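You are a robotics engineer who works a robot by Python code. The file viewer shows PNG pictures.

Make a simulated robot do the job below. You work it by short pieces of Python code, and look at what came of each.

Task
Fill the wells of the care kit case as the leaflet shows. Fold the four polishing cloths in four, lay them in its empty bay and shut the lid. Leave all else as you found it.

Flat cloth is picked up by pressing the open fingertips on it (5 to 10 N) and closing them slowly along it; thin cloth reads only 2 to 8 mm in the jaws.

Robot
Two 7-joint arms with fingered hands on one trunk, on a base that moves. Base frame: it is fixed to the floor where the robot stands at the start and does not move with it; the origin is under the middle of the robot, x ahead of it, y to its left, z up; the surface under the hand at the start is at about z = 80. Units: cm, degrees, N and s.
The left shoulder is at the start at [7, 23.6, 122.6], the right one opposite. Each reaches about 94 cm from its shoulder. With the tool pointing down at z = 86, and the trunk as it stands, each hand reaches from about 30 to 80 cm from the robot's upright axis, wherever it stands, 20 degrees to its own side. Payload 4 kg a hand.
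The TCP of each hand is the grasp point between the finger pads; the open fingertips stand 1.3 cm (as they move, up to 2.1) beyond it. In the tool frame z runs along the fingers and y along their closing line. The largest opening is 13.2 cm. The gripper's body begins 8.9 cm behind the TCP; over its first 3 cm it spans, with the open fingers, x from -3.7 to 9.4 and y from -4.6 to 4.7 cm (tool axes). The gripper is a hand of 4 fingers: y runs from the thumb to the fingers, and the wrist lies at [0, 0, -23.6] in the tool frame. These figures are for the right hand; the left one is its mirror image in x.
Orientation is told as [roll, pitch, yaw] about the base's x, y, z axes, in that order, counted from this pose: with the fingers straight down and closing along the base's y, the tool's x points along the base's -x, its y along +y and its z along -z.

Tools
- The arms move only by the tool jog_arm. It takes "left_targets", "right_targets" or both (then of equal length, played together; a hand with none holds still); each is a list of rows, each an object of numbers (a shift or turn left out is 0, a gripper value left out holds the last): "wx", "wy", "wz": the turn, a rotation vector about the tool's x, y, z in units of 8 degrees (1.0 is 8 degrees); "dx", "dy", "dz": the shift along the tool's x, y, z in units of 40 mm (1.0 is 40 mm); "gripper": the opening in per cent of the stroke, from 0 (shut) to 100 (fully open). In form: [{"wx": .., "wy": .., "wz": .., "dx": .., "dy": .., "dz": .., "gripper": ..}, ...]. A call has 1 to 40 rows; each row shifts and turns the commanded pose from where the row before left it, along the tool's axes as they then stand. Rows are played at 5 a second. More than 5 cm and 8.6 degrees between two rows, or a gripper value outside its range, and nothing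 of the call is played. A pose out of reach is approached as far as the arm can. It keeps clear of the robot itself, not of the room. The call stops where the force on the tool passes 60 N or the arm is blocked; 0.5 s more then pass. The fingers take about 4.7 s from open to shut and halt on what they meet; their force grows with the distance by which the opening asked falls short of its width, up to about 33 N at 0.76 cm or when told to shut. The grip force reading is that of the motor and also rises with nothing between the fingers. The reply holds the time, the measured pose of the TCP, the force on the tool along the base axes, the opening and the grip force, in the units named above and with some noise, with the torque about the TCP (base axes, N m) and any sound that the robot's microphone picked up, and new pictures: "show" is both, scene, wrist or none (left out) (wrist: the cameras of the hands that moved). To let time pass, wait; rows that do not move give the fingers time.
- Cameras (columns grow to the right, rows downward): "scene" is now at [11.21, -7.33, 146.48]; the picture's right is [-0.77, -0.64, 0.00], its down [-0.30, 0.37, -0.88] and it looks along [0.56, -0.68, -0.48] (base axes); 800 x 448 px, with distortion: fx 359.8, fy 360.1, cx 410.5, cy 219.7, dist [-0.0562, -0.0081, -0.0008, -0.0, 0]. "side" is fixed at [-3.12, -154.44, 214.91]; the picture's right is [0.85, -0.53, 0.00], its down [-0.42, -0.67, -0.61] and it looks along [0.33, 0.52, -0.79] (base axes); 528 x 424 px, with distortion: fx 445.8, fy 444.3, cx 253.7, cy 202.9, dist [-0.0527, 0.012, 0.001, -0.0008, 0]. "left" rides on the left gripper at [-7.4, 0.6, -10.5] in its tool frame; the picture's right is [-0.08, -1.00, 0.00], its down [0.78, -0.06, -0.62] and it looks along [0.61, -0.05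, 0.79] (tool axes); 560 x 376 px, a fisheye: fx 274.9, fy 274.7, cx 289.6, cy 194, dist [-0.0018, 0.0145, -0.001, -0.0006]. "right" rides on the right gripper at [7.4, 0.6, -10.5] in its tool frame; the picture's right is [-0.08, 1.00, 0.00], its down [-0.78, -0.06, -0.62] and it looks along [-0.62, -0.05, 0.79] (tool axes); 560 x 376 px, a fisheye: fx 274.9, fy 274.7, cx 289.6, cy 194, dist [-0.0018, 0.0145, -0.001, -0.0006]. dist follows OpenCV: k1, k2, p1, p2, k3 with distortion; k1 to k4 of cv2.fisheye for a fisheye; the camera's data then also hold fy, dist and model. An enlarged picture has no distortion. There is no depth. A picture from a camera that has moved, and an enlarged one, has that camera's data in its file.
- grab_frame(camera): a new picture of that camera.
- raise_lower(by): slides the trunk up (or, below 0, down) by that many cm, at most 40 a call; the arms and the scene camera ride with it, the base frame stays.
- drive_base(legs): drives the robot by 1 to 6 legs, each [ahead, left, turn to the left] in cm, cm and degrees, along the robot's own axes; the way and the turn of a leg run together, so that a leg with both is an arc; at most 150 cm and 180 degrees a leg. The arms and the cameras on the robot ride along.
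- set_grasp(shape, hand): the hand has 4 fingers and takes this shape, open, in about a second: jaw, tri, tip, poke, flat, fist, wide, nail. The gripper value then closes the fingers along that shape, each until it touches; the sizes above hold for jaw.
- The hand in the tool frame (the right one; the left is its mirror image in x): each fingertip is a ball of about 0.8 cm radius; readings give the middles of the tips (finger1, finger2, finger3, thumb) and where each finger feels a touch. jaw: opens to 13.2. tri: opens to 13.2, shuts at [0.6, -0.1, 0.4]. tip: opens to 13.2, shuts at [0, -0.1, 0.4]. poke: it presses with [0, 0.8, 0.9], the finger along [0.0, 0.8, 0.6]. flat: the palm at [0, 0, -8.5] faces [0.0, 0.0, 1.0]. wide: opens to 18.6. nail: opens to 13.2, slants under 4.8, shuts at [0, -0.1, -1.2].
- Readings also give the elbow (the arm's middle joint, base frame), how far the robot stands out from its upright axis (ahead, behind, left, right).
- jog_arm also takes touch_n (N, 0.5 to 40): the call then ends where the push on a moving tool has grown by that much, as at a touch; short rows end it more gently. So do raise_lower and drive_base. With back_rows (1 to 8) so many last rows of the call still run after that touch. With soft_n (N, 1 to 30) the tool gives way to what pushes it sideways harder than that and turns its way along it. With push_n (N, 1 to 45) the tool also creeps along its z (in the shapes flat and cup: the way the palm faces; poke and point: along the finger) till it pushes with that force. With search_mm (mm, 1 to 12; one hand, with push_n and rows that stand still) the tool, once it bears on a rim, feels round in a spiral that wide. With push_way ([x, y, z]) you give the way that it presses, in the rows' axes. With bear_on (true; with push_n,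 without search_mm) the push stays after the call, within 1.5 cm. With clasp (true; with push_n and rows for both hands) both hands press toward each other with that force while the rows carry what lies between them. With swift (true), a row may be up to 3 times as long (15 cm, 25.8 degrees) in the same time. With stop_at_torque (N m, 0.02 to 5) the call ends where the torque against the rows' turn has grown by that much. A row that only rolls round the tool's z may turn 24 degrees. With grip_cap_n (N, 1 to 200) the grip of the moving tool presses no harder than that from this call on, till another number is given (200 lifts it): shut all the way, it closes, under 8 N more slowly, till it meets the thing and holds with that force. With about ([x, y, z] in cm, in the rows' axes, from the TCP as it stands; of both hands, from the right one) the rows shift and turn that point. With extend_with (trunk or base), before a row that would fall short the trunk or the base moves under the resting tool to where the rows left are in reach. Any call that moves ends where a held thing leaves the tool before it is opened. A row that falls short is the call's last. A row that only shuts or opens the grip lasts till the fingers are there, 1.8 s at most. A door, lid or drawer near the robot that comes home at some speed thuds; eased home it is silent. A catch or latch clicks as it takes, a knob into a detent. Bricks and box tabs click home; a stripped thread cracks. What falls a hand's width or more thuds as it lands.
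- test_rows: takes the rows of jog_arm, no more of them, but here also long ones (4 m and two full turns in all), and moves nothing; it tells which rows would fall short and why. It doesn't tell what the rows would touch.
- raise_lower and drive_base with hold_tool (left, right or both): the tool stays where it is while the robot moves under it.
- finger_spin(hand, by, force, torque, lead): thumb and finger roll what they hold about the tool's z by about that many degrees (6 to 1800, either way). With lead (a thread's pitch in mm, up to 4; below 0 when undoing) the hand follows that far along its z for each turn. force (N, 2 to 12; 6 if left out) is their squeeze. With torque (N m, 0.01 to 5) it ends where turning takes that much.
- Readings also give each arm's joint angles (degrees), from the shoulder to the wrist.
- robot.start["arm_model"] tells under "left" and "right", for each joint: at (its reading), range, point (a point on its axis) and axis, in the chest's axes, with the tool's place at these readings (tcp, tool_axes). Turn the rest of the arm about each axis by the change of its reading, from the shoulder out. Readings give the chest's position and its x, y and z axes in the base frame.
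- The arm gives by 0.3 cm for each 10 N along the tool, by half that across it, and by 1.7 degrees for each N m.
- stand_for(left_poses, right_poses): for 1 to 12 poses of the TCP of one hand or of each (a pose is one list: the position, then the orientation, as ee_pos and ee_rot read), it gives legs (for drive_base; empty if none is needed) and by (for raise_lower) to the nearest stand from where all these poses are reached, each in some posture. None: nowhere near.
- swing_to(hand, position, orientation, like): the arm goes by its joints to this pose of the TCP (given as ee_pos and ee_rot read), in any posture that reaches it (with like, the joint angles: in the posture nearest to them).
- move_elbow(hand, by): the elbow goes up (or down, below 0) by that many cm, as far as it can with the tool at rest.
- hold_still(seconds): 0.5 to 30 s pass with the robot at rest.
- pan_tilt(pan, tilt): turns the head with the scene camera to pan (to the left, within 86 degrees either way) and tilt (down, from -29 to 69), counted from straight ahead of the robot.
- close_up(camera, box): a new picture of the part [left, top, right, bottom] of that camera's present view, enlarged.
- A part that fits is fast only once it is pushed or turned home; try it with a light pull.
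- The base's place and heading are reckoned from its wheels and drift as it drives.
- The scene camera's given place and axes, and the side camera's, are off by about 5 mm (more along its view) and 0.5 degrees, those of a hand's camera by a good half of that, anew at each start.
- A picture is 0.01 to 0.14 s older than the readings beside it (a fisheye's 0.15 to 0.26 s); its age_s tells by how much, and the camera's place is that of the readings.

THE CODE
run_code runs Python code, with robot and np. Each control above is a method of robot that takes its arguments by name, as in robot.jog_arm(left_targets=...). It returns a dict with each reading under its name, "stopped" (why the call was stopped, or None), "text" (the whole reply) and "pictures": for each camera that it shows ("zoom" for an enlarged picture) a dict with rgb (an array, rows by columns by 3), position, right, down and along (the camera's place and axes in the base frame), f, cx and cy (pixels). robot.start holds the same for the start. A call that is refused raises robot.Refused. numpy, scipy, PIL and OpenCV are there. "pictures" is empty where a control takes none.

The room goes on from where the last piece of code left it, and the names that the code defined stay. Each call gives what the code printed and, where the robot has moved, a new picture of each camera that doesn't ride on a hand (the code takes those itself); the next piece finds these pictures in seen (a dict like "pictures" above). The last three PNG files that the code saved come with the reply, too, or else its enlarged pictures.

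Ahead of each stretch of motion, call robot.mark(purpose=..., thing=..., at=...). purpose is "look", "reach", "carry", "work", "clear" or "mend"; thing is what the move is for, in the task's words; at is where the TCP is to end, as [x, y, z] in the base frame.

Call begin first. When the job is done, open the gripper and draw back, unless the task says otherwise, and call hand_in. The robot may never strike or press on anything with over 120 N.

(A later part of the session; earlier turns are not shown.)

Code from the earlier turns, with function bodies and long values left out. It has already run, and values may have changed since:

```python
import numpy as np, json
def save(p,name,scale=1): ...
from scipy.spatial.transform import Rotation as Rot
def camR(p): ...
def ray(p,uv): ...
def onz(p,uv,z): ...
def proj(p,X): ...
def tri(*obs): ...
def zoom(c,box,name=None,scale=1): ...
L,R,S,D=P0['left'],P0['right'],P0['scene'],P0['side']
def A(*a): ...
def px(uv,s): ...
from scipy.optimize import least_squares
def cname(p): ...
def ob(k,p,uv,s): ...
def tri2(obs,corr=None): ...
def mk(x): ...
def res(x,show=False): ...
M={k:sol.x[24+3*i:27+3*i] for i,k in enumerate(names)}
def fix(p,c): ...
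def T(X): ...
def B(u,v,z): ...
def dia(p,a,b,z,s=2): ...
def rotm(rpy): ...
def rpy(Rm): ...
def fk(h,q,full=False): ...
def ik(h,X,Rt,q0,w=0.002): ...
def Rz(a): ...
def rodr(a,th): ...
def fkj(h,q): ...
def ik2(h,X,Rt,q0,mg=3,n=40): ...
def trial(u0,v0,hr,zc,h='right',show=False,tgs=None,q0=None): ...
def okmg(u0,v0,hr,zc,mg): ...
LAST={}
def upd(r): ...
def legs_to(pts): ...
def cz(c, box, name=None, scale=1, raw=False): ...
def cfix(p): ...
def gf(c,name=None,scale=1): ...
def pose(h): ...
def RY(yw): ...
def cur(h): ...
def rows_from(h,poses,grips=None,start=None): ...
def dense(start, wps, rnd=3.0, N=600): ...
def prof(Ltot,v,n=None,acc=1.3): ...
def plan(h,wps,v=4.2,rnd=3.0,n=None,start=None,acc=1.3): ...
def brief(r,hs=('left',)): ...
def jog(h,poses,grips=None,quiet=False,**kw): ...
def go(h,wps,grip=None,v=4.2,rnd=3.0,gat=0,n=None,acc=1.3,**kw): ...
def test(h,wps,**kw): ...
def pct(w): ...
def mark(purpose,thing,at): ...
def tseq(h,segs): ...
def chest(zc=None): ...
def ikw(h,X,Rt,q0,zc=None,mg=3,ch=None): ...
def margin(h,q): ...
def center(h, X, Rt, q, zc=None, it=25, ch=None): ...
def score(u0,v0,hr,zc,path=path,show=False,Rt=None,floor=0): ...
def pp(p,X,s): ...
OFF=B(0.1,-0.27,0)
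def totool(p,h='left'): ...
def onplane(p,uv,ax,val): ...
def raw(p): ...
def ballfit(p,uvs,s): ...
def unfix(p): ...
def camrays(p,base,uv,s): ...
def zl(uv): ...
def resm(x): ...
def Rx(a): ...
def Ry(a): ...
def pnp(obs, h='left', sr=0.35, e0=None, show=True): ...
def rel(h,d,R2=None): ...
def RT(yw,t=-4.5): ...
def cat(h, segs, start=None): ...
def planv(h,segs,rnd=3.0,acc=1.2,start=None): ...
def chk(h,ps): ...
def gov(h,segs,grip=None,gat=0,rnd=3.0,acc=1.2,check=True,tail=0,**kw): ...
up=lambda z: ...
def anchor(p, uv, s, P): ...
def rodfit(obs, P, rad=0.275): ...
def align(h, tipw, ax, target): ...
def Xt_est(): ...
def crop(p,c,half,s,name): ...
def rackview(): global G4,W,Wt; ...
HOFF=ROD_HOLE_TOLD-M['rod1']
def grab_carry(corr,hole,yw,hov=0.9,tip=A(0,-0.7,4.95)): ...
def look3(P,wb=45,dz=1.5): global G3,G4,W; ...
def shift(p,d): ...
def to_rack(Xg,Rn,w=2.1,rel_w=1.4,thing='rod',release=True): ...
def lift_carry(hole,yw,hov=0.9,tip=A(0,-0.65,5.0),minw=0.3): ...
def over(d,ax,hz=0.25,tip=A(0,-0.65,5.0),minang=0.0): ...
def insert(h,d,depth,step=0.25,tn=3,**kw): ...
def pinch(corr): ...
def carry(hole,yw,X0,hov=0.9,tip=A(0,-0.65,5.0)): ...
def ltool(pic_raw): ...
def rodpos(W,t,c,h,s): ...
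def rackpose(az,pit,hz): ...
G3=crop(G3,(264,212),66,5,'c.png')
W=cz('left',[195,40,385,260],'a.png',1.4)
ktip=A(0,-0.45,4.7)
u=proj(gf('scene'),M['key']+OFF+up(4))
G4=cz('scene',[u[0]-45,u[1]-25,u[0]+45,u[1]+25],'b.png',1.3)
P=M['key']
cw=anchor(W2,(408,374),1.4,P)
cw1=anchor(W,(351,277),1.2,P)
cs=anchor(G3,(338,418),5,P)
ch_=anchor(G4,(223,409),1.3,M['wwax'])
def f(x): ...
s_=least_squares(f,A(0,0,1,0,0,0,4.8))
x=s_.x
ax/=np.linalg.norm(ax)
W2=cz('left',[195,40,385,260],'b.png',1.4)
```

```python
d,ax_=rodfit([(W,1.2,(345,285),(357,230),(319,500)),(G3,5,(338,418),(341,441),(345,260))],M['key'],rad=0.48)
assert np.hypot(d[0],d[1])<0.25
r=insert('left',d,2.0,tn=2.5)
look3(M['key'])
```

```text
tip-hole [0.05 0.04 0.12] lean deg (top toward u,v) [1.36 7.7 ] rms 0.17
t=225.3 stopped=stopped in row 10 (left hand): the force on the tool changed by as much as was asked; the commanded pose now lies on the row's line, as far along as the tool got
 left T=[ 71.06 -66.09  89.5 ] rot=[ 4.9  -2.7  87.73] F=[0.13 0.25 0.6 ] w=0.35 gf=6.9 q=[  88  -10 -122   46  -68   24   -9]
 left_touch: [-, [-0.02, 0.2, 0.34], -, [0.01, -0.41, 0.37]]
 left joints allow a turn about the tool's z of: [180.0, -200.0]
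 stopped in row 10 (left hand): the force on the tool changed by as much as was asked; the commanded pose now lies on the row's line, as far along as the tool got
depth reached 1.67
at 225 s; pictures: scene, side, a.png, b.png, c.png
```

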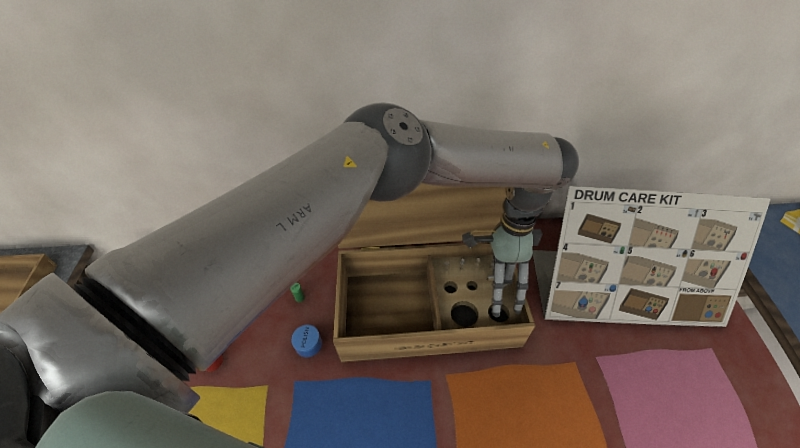

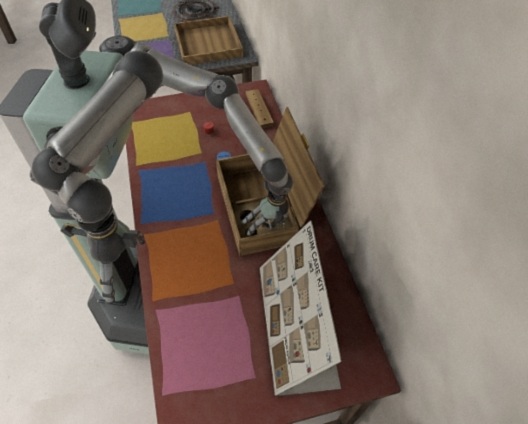

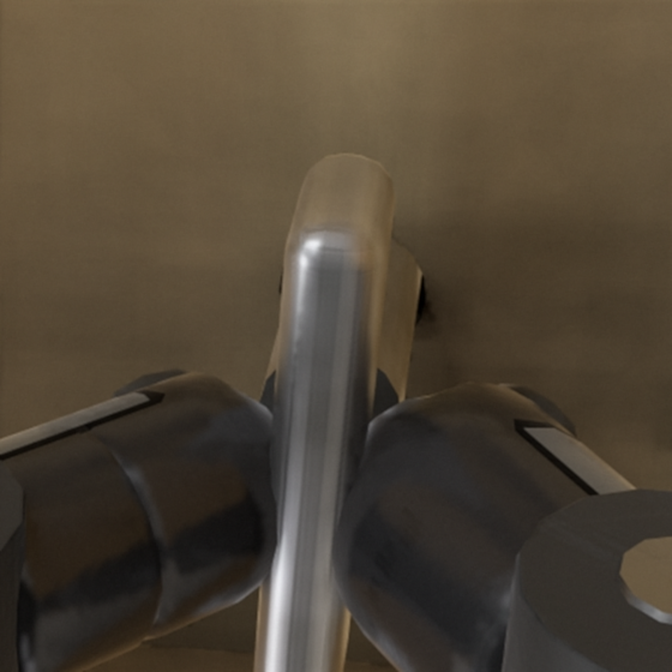

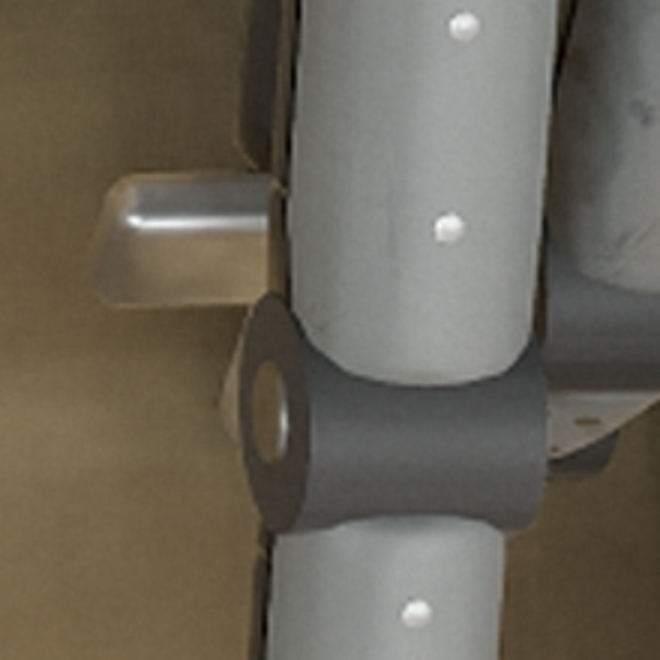

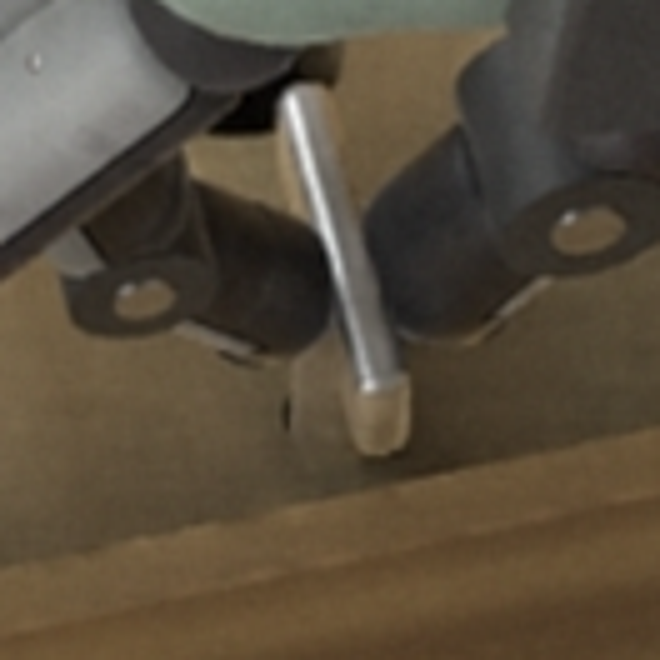

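```python
u=proj(gf('scene'),M['wax']+OFF-up(2.4));GW=cz('scene',[u[0]-45,u[1]-25,u[0]+45,u[1]+25],None);GW=crop(GW,(400,224),110,3,'a.png')
u=proj(fix(D,'side'),M['wax']-up(2.4));SW=cz('side',[u[0]-40,u[1]-32,u[0]+40,u[1]+32],None);SW=crop(SW,(264,212),66,5,'b.png')
u=proj(gf('scene'),M['polish']+OFF-up(1.6));GP=cz('scene',[u[0]-45,u[1]-25,u[0]+45,u[1]+25],None);GP=crop(GP,(400,224),165,2,'c.png')
print(pp(GW,M['wax']+OFF,3),pp(GW,M['wax']+OFF-up(4.86),3),pp(SW,M['wax'],5))
```

```text
[272.5 177. ] [406.5 468.4] [330.2 199.8]
at 225 s; pictures: a.png, b.png, c.png
```

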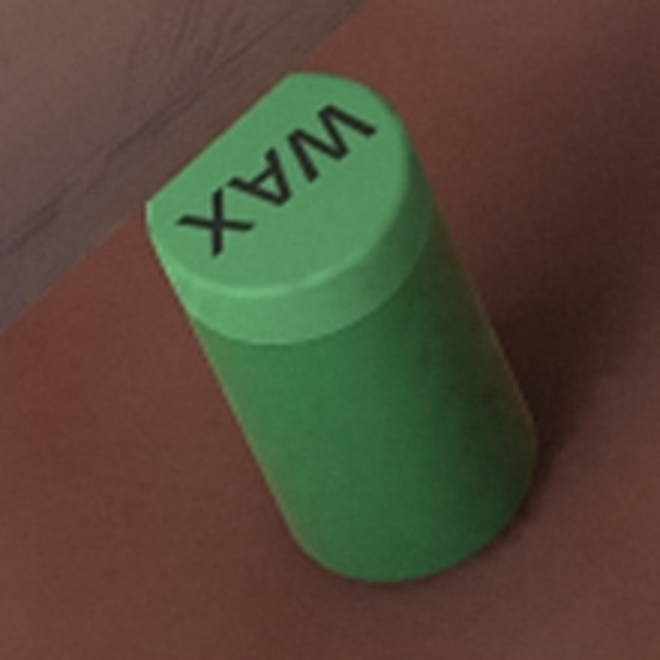

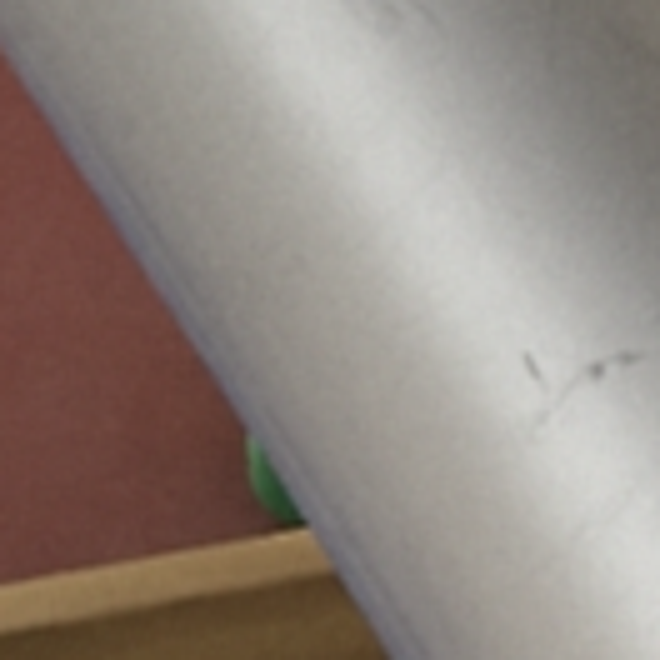

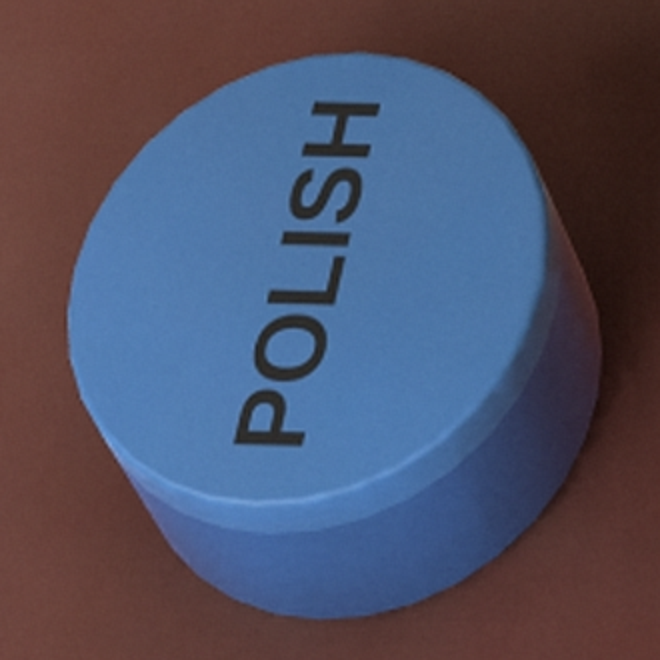

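```python
WOFF=B(0.35,-0.63,-0.2)
Pw=M['wax']+WOFF;Rn=RT(48);Xg=Pw-up(0.8)-Rn@A(0,-0.08,0.41)
X0,R0_=cur('left')
segs=[(X0+up(2.5),R0_,1.5),(B(71,-59,95),RT(84),4.4),(B(72,-32,95),RT(60),4.4),(Xg+up(6),Rn,4),(Xg+up(0.9),Rn,1.5)]
ps=planv('left',segs,[1,3,4,3],1.2);print(len(ps),chk('left',ps))
Rw=RT(40);Xw=M['wwax']+HOFF+up(3)
tseq('left',[[(Xg+up(8),Rn),(Xg,Rn),(Xg+up(12),Rn),(Xw+up(8),Rw),(Xw,Rw)]])
```

```text
19 True
every row is in reach
at 225 s; pictures: scene, side
```

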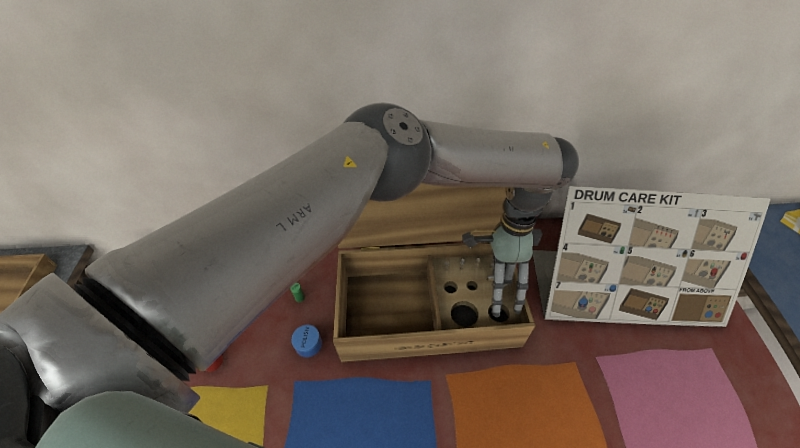

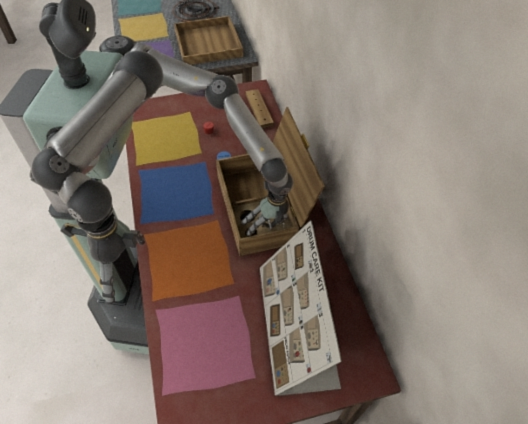

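```python
mark('clear','drum key',X0+up(2.5))
jog('left',[(X0,R0_)],[pct(1.4)],quiet=True)
mark('reach','wax stick',Xg)
r=gov('left',segs,rnd=[1,3,4,3],grip=pct(4.0),gat=4,tail=2,check=False)
W=cz('left',[195,40,385,260],'a.png',1.4);Wt=totool(W)
Z=cz('scene',[425,235,535,335],'c.png',1.2)
```

```text
t=232.1 stopped=None
 left T=[ 74.61 -22.03  85.87] rot=[ 4.5   0.2  47.83] F=[-0.03  0.1   0.5 ] w=3.97 gf=0.0 q=[  90   59 -122   97  -63   -2  -72]
 left joints allow a turn about the tool's z of: [100.0, -250.0]
at 232 s; pictures: scene, side, a.png, c.png
```

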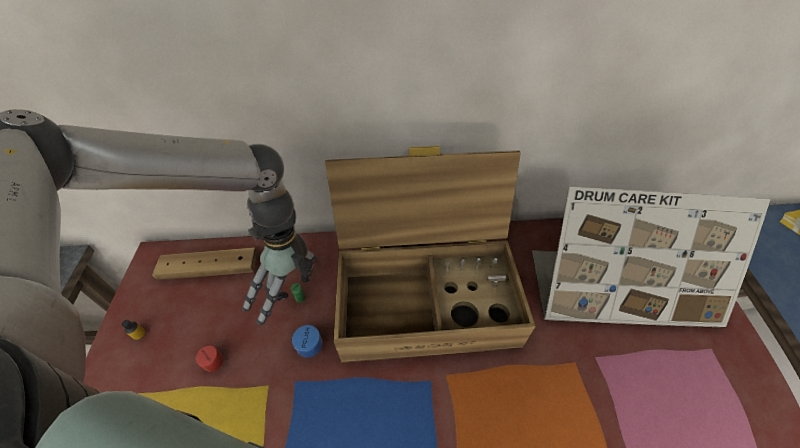

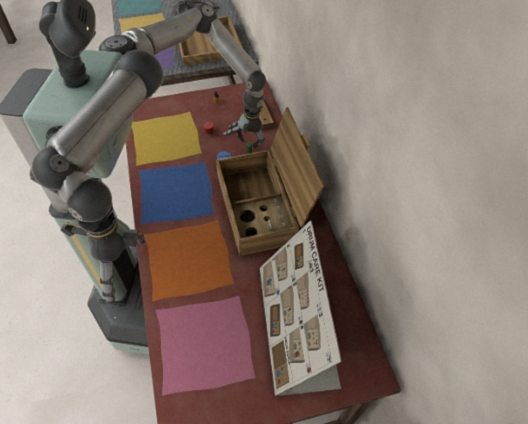

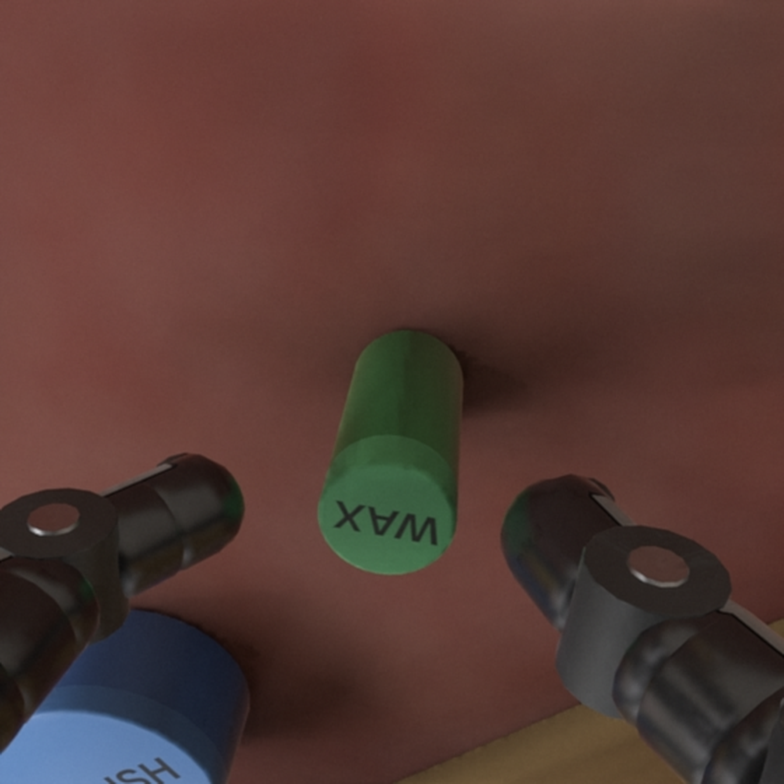

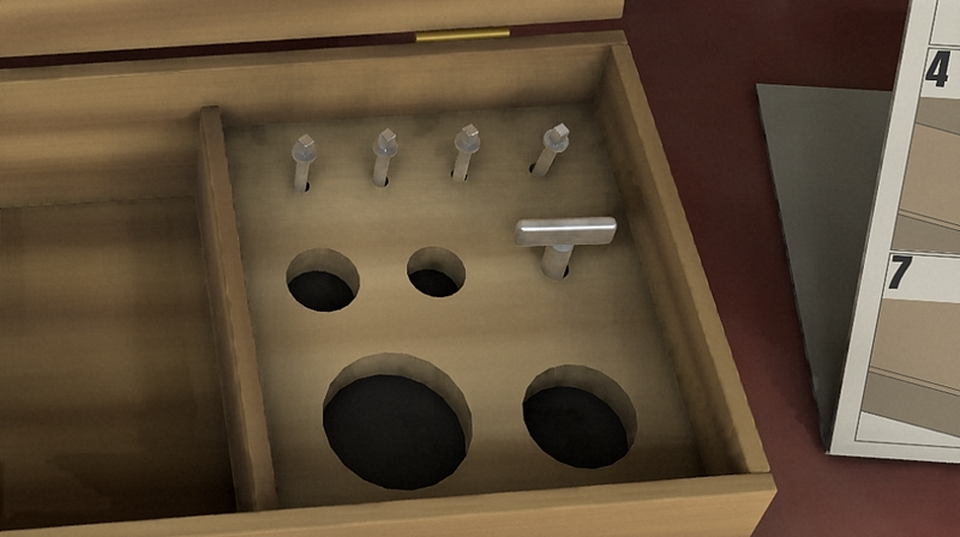

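```python
from scipy.ndimage import map_coordinates, gaussian_filter
from PIL import Image, ImageDraw
def basis(ax):
    e1=np.cross(ax,A(0.3,1,0));e1/=np.linalg.norm(e1);return e1,np.cross(ax,e1)
def circ(C,ax,r,ang):
    e1,e2=basis(ax);return C+r*(np.cos(ang)[:,None]*e1+np.sin(ang)[:,None]*e2)
def facing(p,C,ax):
    e1,e2=basis(ax);w=p['position']-C;return np.arctan2(w@e2,w@e1)
def cyl_curves(p,C,ax,r,h,top=True,bot=True,sil=(0.1,0.9),n=40,botspan=0.92,topang=None):
    # C bottom centre; returns list of 3D polylines
    a0=facing(p,C,ax);w=p['position']-C;dd=np.linalg.norm(w-ax*(w@ax));al=np.arccos(min(1,r/dd));out=[]
    if bot: out.append(circ(C,ax,r,a0+np.linspace(-al,al,n)*botspan))
    if top: out.append(circ(C+ax*h,ax,r,a0+(np.linspace(0,2*np.pi,2*n) if topang is None else np.radians(np.linspace(*topang,n)))))
    if sil:
        for s in(-1,1):
            e=circ(C,ax,r,A(a0+s*al))[0];out.append(e+np.linspace(sil[0],sil[1],n//2)[:,None]*ax*h)
    return out
def efit(views,x0,rad=(8,4,2.5),prior=None,show=None,sg=1.2,thr=2.0):
    # views: list of (picture, curves(x), weight); edge search along the normals, robust fit
    x=np.array(x0,float);ims=[np.stack([gaussian_filter(np.sqrt(v[0]['rgb'][...,k].astype(float)+4)*16,sg) for k in range(3)],-1) for v in views]
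    for R_ in rad:
        obs=[]
        for (p,cf,wt),im in zip(views,ims):
            U=[];N=[]
            for c in cf(x):
                u=proj(p,c);t=np.gradient(u,axis=0);t/=np.linalg.norm(t,axis=1)[:,None]+1e-9;U.append(u);N.append(np.c_[-t[:,1],t[:,0]])
            U=np.vstack(U);N=np.vstack(N);s=np.arange(-R_-1,R_+1.01,0.25);Q=U[:,None]+s[None,:,None]*N[:,None]
            V=np.stack([map_coordinates(im[...,k],[Q[...,1],Q[...,0]],order=1,mode='nearest') for k in range(3)],-1)
            G=np.linalg.norm(V[:,8:]-V[:,:-8],axis=2)/2;sm=s[4:-4];j=G.argmax(1);g=G.max(1);ok=(g>thr)&(j>0)&(j<len(sm)-1)&(U[:,0]>3)&(U[:,1]>3)&(U[:,0]<im.shape[1]-3)&(U[:,1]<im.shape[0]-3)
            obs.append((U+sm[j][:,None]*N,N,ok))
        def f(x):
            r=[((np.vstack([proj(p,c) for c in cf(x)])-E)*N).sum(1)[ok]*wt for (p,cf,wt),(E,N,ok) in zip(views,obs)]
            return np.concatenate(r+([prior(x)] if prior else []))
        s_=least_squares(f,x,loss='cauchy',f_scale=0.7,x_scale='jac');x=s_.x
    print('n',[int(o[2].sum()) for o in obs],'med',np.median(np.abs(s_.fun)).round(2))
    if show:
        for (p,cf,wt),(E,N,ok),nm in zip(views,obs,show):
            if not nm: continue
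            us=np.vstack([proj(p,c) for c in cf(x)]);lo=np.maximum(us.min(0)-25,0).astype(int);hi=np.minimum(us.max(0)+25,p['rgb'].shape[1::-1]).astype(int);k=700/max(hi-lo)
            im=Image.fromarray(p['rgb']).crop((*lo,*hi)).resize((int((hi-lo)[0]*k),int((hi-lo)[1]*k)),Image.BICUBIC);dr=ImageDraw.Draw(im)
            for u,o in zip((us+0.5-lo)*k,ok): dr.ellipse([u[0]-1.2,u[1]-1.2,u[0]+1.2,u[1]+1.2],fill=(255,255,0) if o else (255,0,255))
            im.save(nm)
    return x
Z_=A(0,0,1)
C0=onz(W,px((388,518),1.4),85.32)-up(4.86)
x=efit([(W,lambda x:cyl_curves(W,A(x[0],x[1],C0[2]),Z_,x[2],x[3]),1)],[C0[0],C0[1],1.08,4.86],show=['a.png'])
X,Rm=pose('left');top=A(x[0],x[1],C0[2]+x[3]);print(x[2:],T(top),Rm.T@(top-X),LAST['left_fingertips'])
u=proj(gf('scene'),M['wax']+OFF-up(1));GW=cz('scene',[u[0]-45,u[1]-25,u[0]+45,u[1]+25],None);GW=crop(GW,(400,224),165,2,'b.png')
```

```text
n [147] med 0.46
[1.08 4.86] [ 74.77 -22.21  85.32] [ 0.02 -0.28  0.53] [[-2.27, 10.25, -1.18], [-0.04, 2.87, 0.48], [2.27, 10.11, -1.09], [-0.02, -2.85, 0.28]]
at 232 s; pictures: a.png, b.png
```

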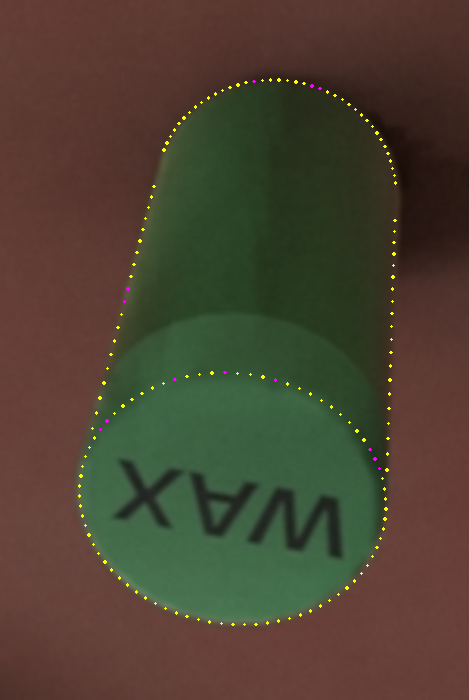

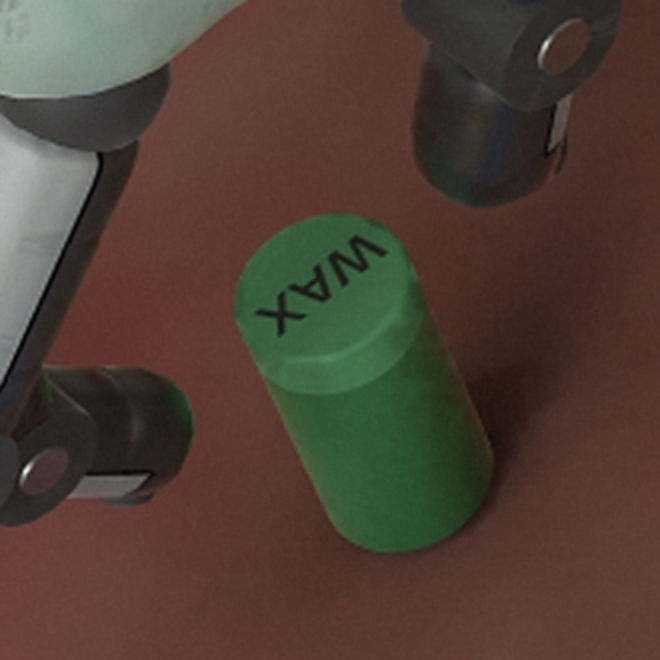

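```python
p1=rel('left',(0.03,-0.32,0.95))
r=jog('left',[p1,p1,p1,p1],[None,None,0,0],grip_cap_n=8)
W=cz('left',[195,40,385,260],'a.png',1.4);Wt=totool(W)
print(LAST['left_fingertips'])
```

```text
t=234.8 stopped=None
 left T=[ 74.79 -22.21  84.87] rot=[ 4.5   0.2  47.83] F=[-0.19  0.26  0.5 ] w=1.92 gf=7.7 q=[  90   58 -122   96  -62   -2  -72]
 left_touch: [-, [-0.05, 0.85, 0.42], -, [-0.01, -1.27, 0.26]]
 left joints allow a turn about the tool's z of: [100.0, -250.0]
[[-2.31, 8.87, -0.15], [-0.03, 1.49, 0.47], [2.36, 8.73, 0.01], [-0.05, -2.02, 0.3]]
at 235 s; pictures: scene, side, a.png
```

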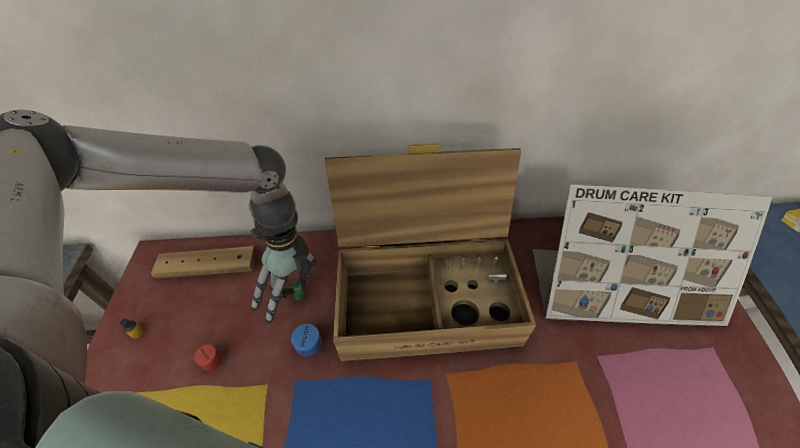

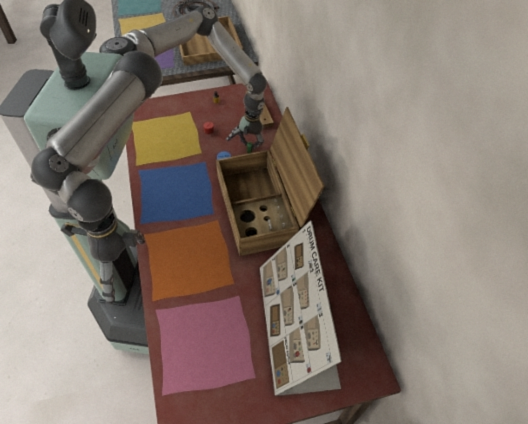

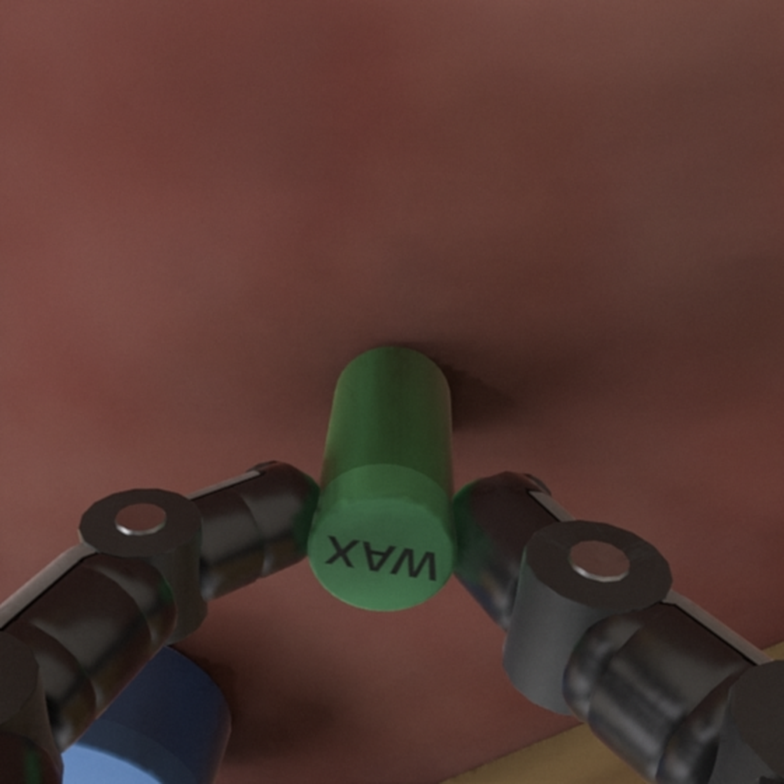

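```python
def axv(a,b): v=A(a,b,1);return v/np.linalg.norm(v)
X,Rm=pose('left');C0=onz(W,px((383,553),1.4),85.32)-up(4.86)
x=efit([(W,lambda x:cyl_curves(W,x[:3],axv(x[3],x[4]),1.085,4.86,sil=(0.05,0.6)),1)],[*C0,0,0],prior=lambda x:A((x[2]-80.46)/0.02),show=['b.png'])
wtip=Rm.T@(x[:3]-X);wax_=Rm.T@axv(x[3],x[4]);print(T(x[:3]),np.degrees(T(A(x[3],x[4],0))),wtip,wax_)
def upright(Rn,axt):
    a=Rn@axt;k=np.cross(a,Z_);return Rot.from_rotvec(k/max(1e-9,np.linalg.norm(k))*np.arcsin(min(1,np.linalg.norm(k)))).as_matrix()@Rn
Rn=upright(RT(40),wax_);print(rpy(Rn))
```

```text
n [150] med 0.52
[ 74.8  -22.23  80.37] [ 1.3  -2.14  0.  ] [-0.01 -0.37  4.48] [ 0.02  0.04 -1.  ]
[ 2.1   0.92 22.35]
at 235 s; pictures: b.png
```

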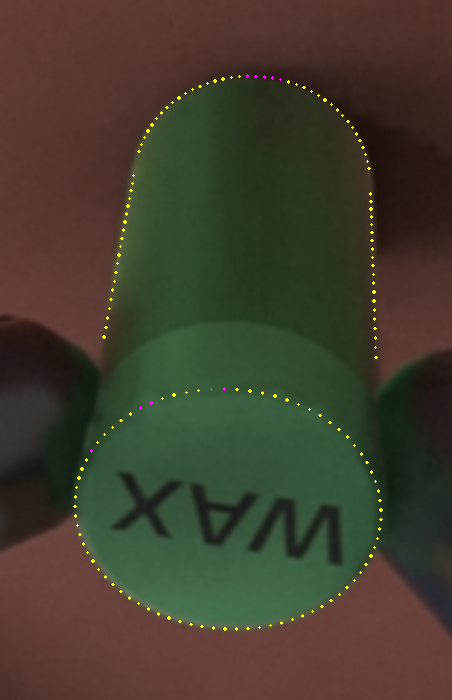

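```python
X0,Rc0=cur('left');Rn=RT(40,-2.6);Xh=M['wwax']+HOFF+up(0.8)-Rn@wtip
mark('carry','wax stick',Xh-up(2.5))
segs=[(X0+up(5),Rc0,2.5),(B(73,-27,97),RT(46,-3.5),3.6),(B(71.3,-55,97),Rn,3.6),(Xh+up(2.5),Rn,2.5),(Xh,Rn,1.2)]
r=gov('left',segs,rnd=[2,3,3,1.5],acc=0.8,tail=2)
def look3b(P,wb=60,dz=2.0,hb=165,sb=66):
    global W,G4,G3
    Gl=gf('left');u=proj(Gl,P+HOFF+up(dz));W=cz('left',[u[0]-wb,u[1]-wb,u[0]+wb,u[1]+wb],'a.png',1.2)
    u=proj(gf('scene'),P+OFF+up(dz));G4=cz('scene',[u[0]-45,u[1]-25,u[0]+45,u[1]+25],None);G4=crop(G4,(400,224),hb,2,'b.png')
    u=proj(fix(D,'side'),P+up(dz));G3=cz('side',[u[0]-40,u[1]-32,u[0]+40,u[1]+32],None);G3=crop(G3,(264,212),sb,5,'c.png')
look3b(M['wwax'],wb=65,dz=2.5)
```

```text
t=239.7 stopped=None
 left T=[ 71.18 -60.81  91.68] rot=[ 2.6  -0.1  39.83] F=[-0.19  0.26  0.6 ] w=1.89 gf=8.6 q=[  94    4 -117   71  -67   14  -49]
 left_touch: [-, [-0.01, 1.01, 0.52], -, [0.01, -1.17, 0.33]]
 left joints allow a turn about the tool's z of: [140.0, -230.0]
at 240 s; pictures: scene, side, a.png, b.png, c.png
```

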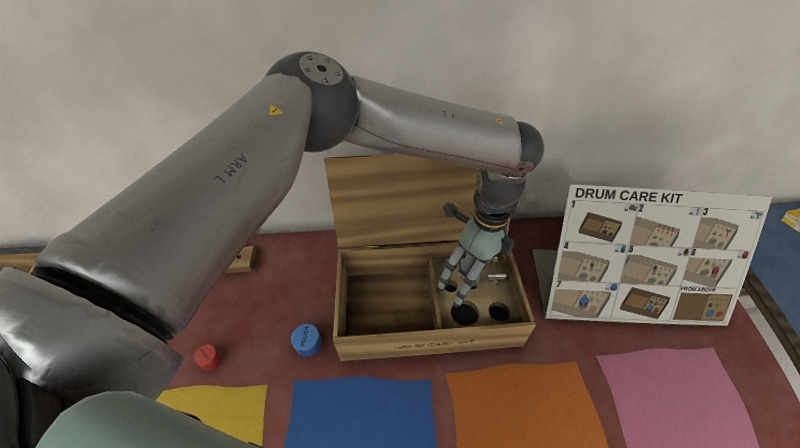

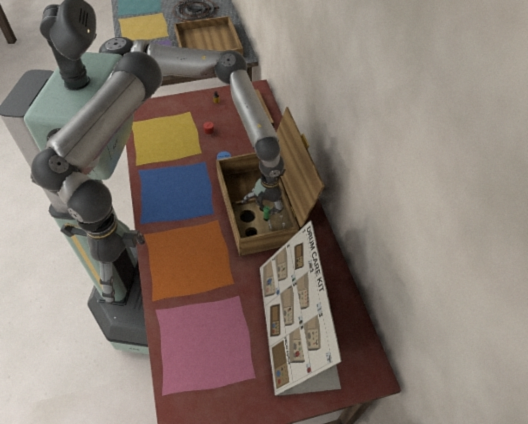

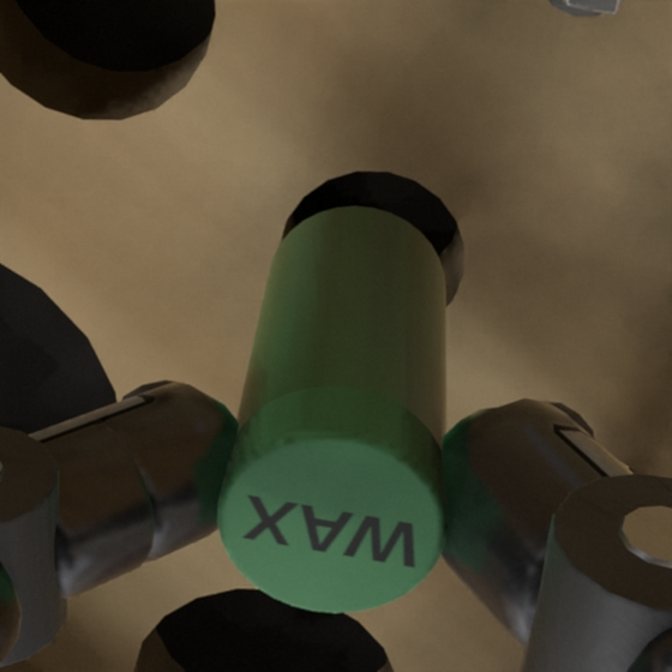

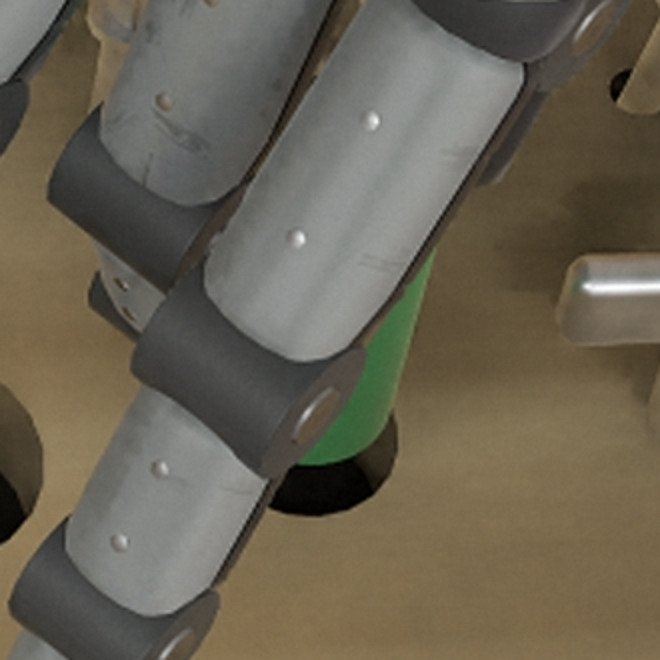

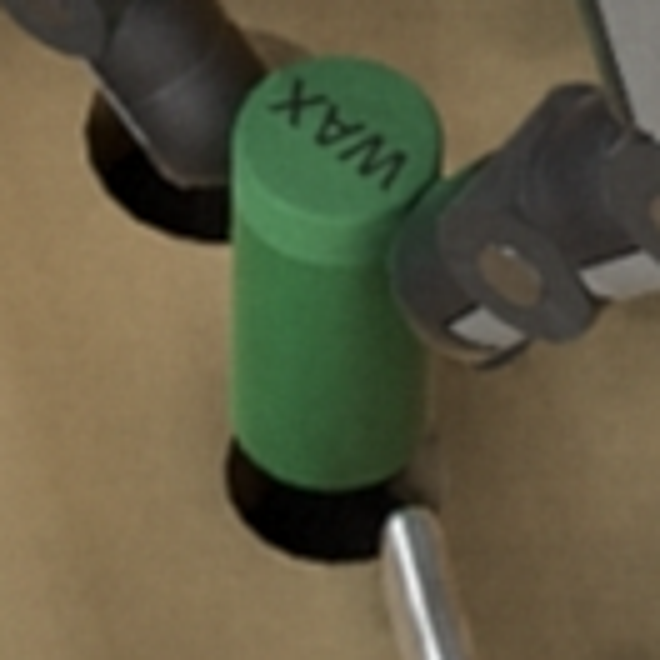

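```python
def wellfit(P,views,rc,h,rh,d0=A(0,0,0.8),show=('a.png','b.png','c.png'),rad=(9,5,2.5),extra=None):
    # views: (picture, scale, approx hole-centre pixel, hole arc (deg from the side facing the camera), cylinder-curve options, weight)
    V=[]
    for i,(p,s,uv,arc,opt,wt) in enumerate(views):
        q=anchor(p,uv,s,P)
        def cf(x,q=q,i=i,arc=arc,opt=opt):
            sh=x[7+2*i]*q['right']+x[8+2*i]*q['down'];o=dict(opt);keep=o.pop('keep',None);ba=o.pop('botarc',None);C=P+x[:3]+sh;ax=axv(x[3],x[4])
            cs=cyl_curves(q,C,ax,x[5],h,bot=ba is None and o.pop('bot',True),**{k:v for k,v in o.items() if k!='bot'})
            if keep is not None: cs=[cs[k] for k in keep]
            if ba is not None: cs.append(circ(C,ax,x[5],facing(q,C,ax)+np.radians(np.linspace(*ba,40))))
            if extra: cs+=extra(q,C,ax,i)
            return cs+[circ(P+sh,Z_,x[6],facing(q,P,Z_)+np.radians(np.linspace(*a,50))) for a in (arc if isinstance(arc,list) else [arc])]
        V.append((q,cf,wt))
    x=efit(V,[*d0,0,0,rc,rh]+[0]*2*len(views),rad=rad,show=show,prior=lambda x:A((x[5]-rc)/0.05,(x[6]-rh)/0.05))
    print('tip-hole',T(x[:3]),'lean',np.degrees(T(A(x[3],x[4],0))[:2]),'r',x[5:7],'cam shifts',x[7:])
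    return x[:3],axv(x[3],x[4])
d,ax=wellfit(M['wwax'],[(W,1.2,(372,258),(-70,80),dict(sil=(0.05,0.6)),1),(G4,2,(313,437),(-25,85),dict(top=False,sil=(0.05,0.6),keep=[1],botarc=(0,75)),1),(G3,5,(335,478),(-85,20),dict(sil=(0.1,0.7),keep=[0,1,2]),1)],1.085,4.86,1.16)
```

```text
n [162, 46, 33] med 0.43
tip-hole [-0.15  0.08  0.66] lean [-0.84 -0.87] r [1.09 1.18] cam shifts [-0.01  0.01 -0.21 -0.16  0.41 -0.16]
at 240 s; pictures: a.png, b.png, c.png
```

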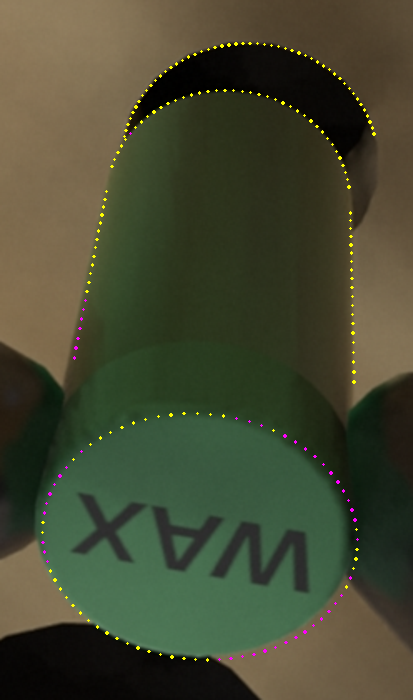

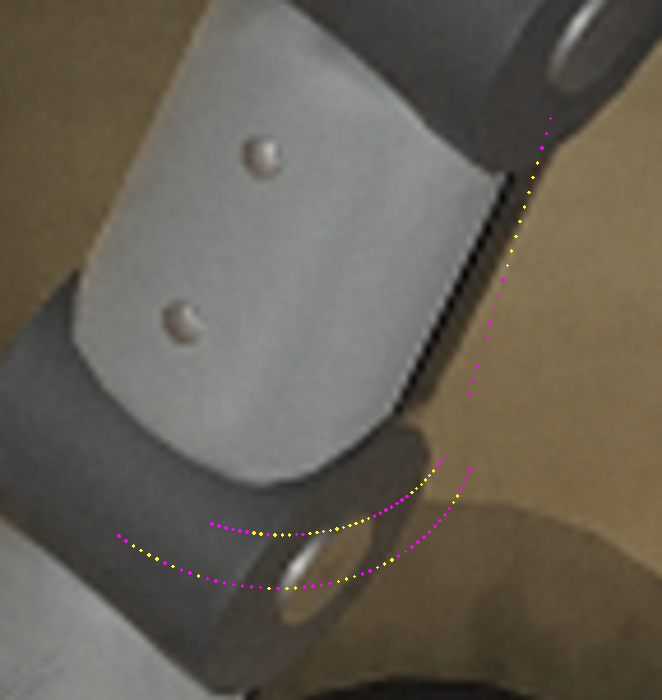

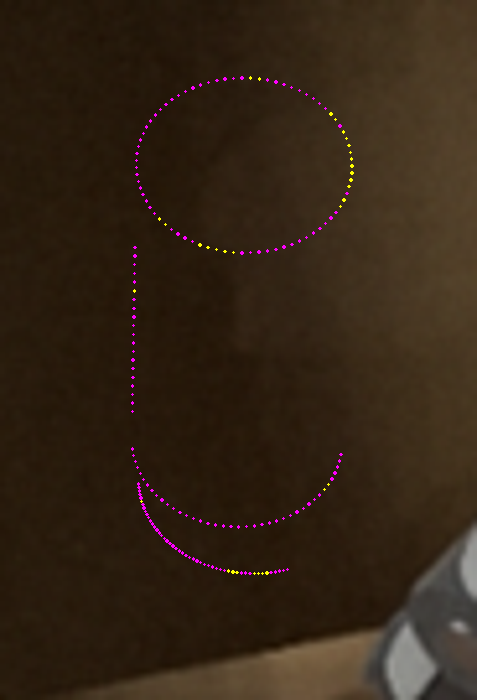

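```python
_crop0=crop
def crop(p,c,half,s,name):
    q=_crop0(p,c,half,s,name);x0=int(round(p['cx']-q['cx']));y0=int(round(p['cy']-q['cy']))
    q['rgb']=np.array(Image.fromarray(p['rgb']).crop((x0,y0,x0+2*half,y0+2*half)));return q
look3b(M['wwax'],wb=65,dz=2.5)
d,ax=wellfit(M['wwax'],[(W,1.2,(372,258),(-70,80),dict(sil=(0.05,0.6)),1),(G4,2,(313,437),(-25,85),dict(top=False,sil=(0.05,0.6),keep=[1],botarc=(0,75)),1),(G3,5,(335,478),(-85,20),dict(sil=(0.1,0.7),keep=[0,1,2]),1)],1.085,4.86,1.16)
```

```text
n [148, 90, 181] med 0.31
tip-hole [-0.02  0.16  0.99] lean [-0.75  0.08] r [1.06 1.17] cam shifts [-0.02  0.01 -0.16 -0.07  0.01 -0.04]
at 240 s; pictures: a.png, b.png, c.png
```

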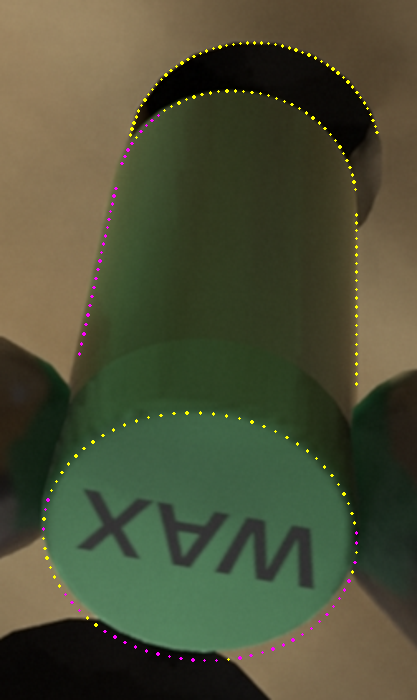

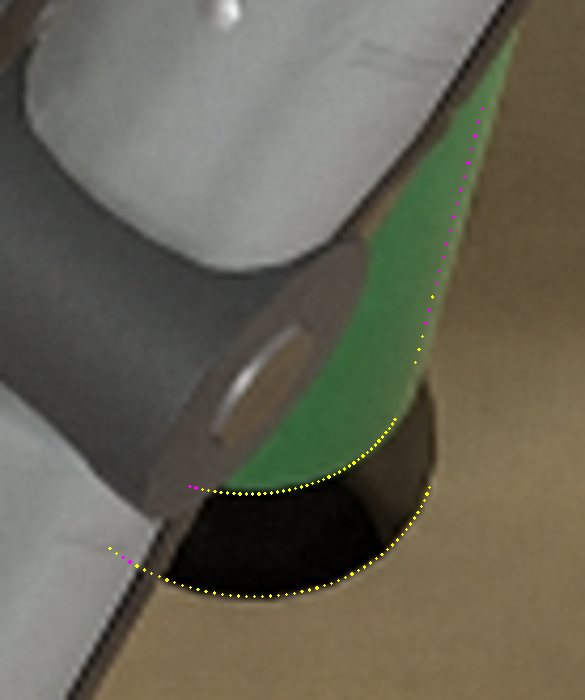

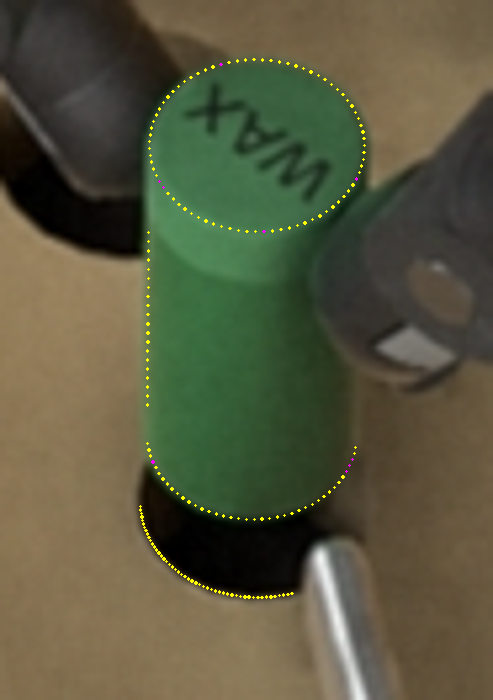

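```python
def wellfit(P,views,rc,h,rh,d0=A(0,0,0.8),show=('a.png','b.png','c.png'),rad=(9,5,2.5),extra=None,ax0=(0,0)):
    V=[];n=len(views)
    for i,(p,s,uv,arc,opt,wt) in enumerate(views):
        q=anchor(p,uv,s,P);w=P-q['position'];w/=np.linalg.norm(w);e1=np.cross(w,Z_);e1/=np.linalg.norm(e1);e2=np.cross(w,e1)
        def cf(x,q=q,i=i,arc=arc,opt=opt,E=np.c_[e1,e2,w]):
            sh=E@x[7+3*i:10+3*i];o=dict(opt);keep=o.pop('keep',None);ba=o.pop('botarc',None);bot=o.pop('bot',True);C=P+x[:3]+sh;ax=axv(x[3],x[4])
            cs=cyl_curves(q,C,ax,x[5],h,bot=ba is None and bot,**o)
            if keep is not None: cs=[cs[k] for k in keep]
            if ba is not None: cs.append(circ(C,ax,x[5],facing(q,C,ax)+np.radians(np.linspace(*ba,40))))
            if extra: cs+=extra(q,C,ax,i)
            return cs+[circ(P+sh,Z_,x[6],facing(q,P,Z_)+np.radians(np.linspace(*a,50))) for a in (arc if isinstance(arc,list) else [arc] if arc else [])]
        V.append((q,cf,wt))
    x=efit(V,[*d0,*ax0,rc,rh]+[0]*3*n,rad=rad,show=show,prior=lambda x:np.r_[(x[5]-rc)/0.03,(x[6]-rh)/0.03,x[7:]/0.5])
    print('tip-hole',T(x[:3]),'lean',np.degrees(T(A(x[3],x[4],0))[:2]),'r',x[5:7],'cam shifts',x[7:])
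    return x[:3],axv(x[3],x[4])
d,ax=wellfit(M['wwax'],[(W,1.2,(372,258),(-70,80),dict(sil=(0.05,0.6)),1),(G4,2,(313,437),(-25,85),dict(top=False,sil=None,botarc=(0,75)),1),(G3,5,(335,478),(-85,20),dict(sil=(0.1,0.7),keep=[0,1,2]),1)],1.085,4.86,1.16,show=None)
r=over(d,ax,hz=0.25,tip=wtip,minang=1.5)
look3b(M['wwax'],wb=65,dz=2.5)
```

```text
n [144, 87, 165] med 0.39
tip-hole [-0.24 -0.02  0.16] lean [1.05 1.38] r [0.91 1.05] cam shifts [  0.01  -0.02  -1.91  -0.17  -0.03  -9.67   0.08  -0.07 -23.85]
t=240.8 stopped=None
 left T=[ 71.34 -60.87  91.73] rot=[ 2.8  -1.8  39.83] F=[0.23 0.28 0.2 ] w=1.89 gf=8.4 q=[  94    2 -118   70  -68   13  -49]
 left_touch: [-, [0.05, 1.06, 0.53], -, [0.01, -1.19, 0.3]]
 left joints allow a turn about the tool's z of: [140.0, -230.0]
at 241 s; pictures: scene, side, a.png, b.png, c.png
```

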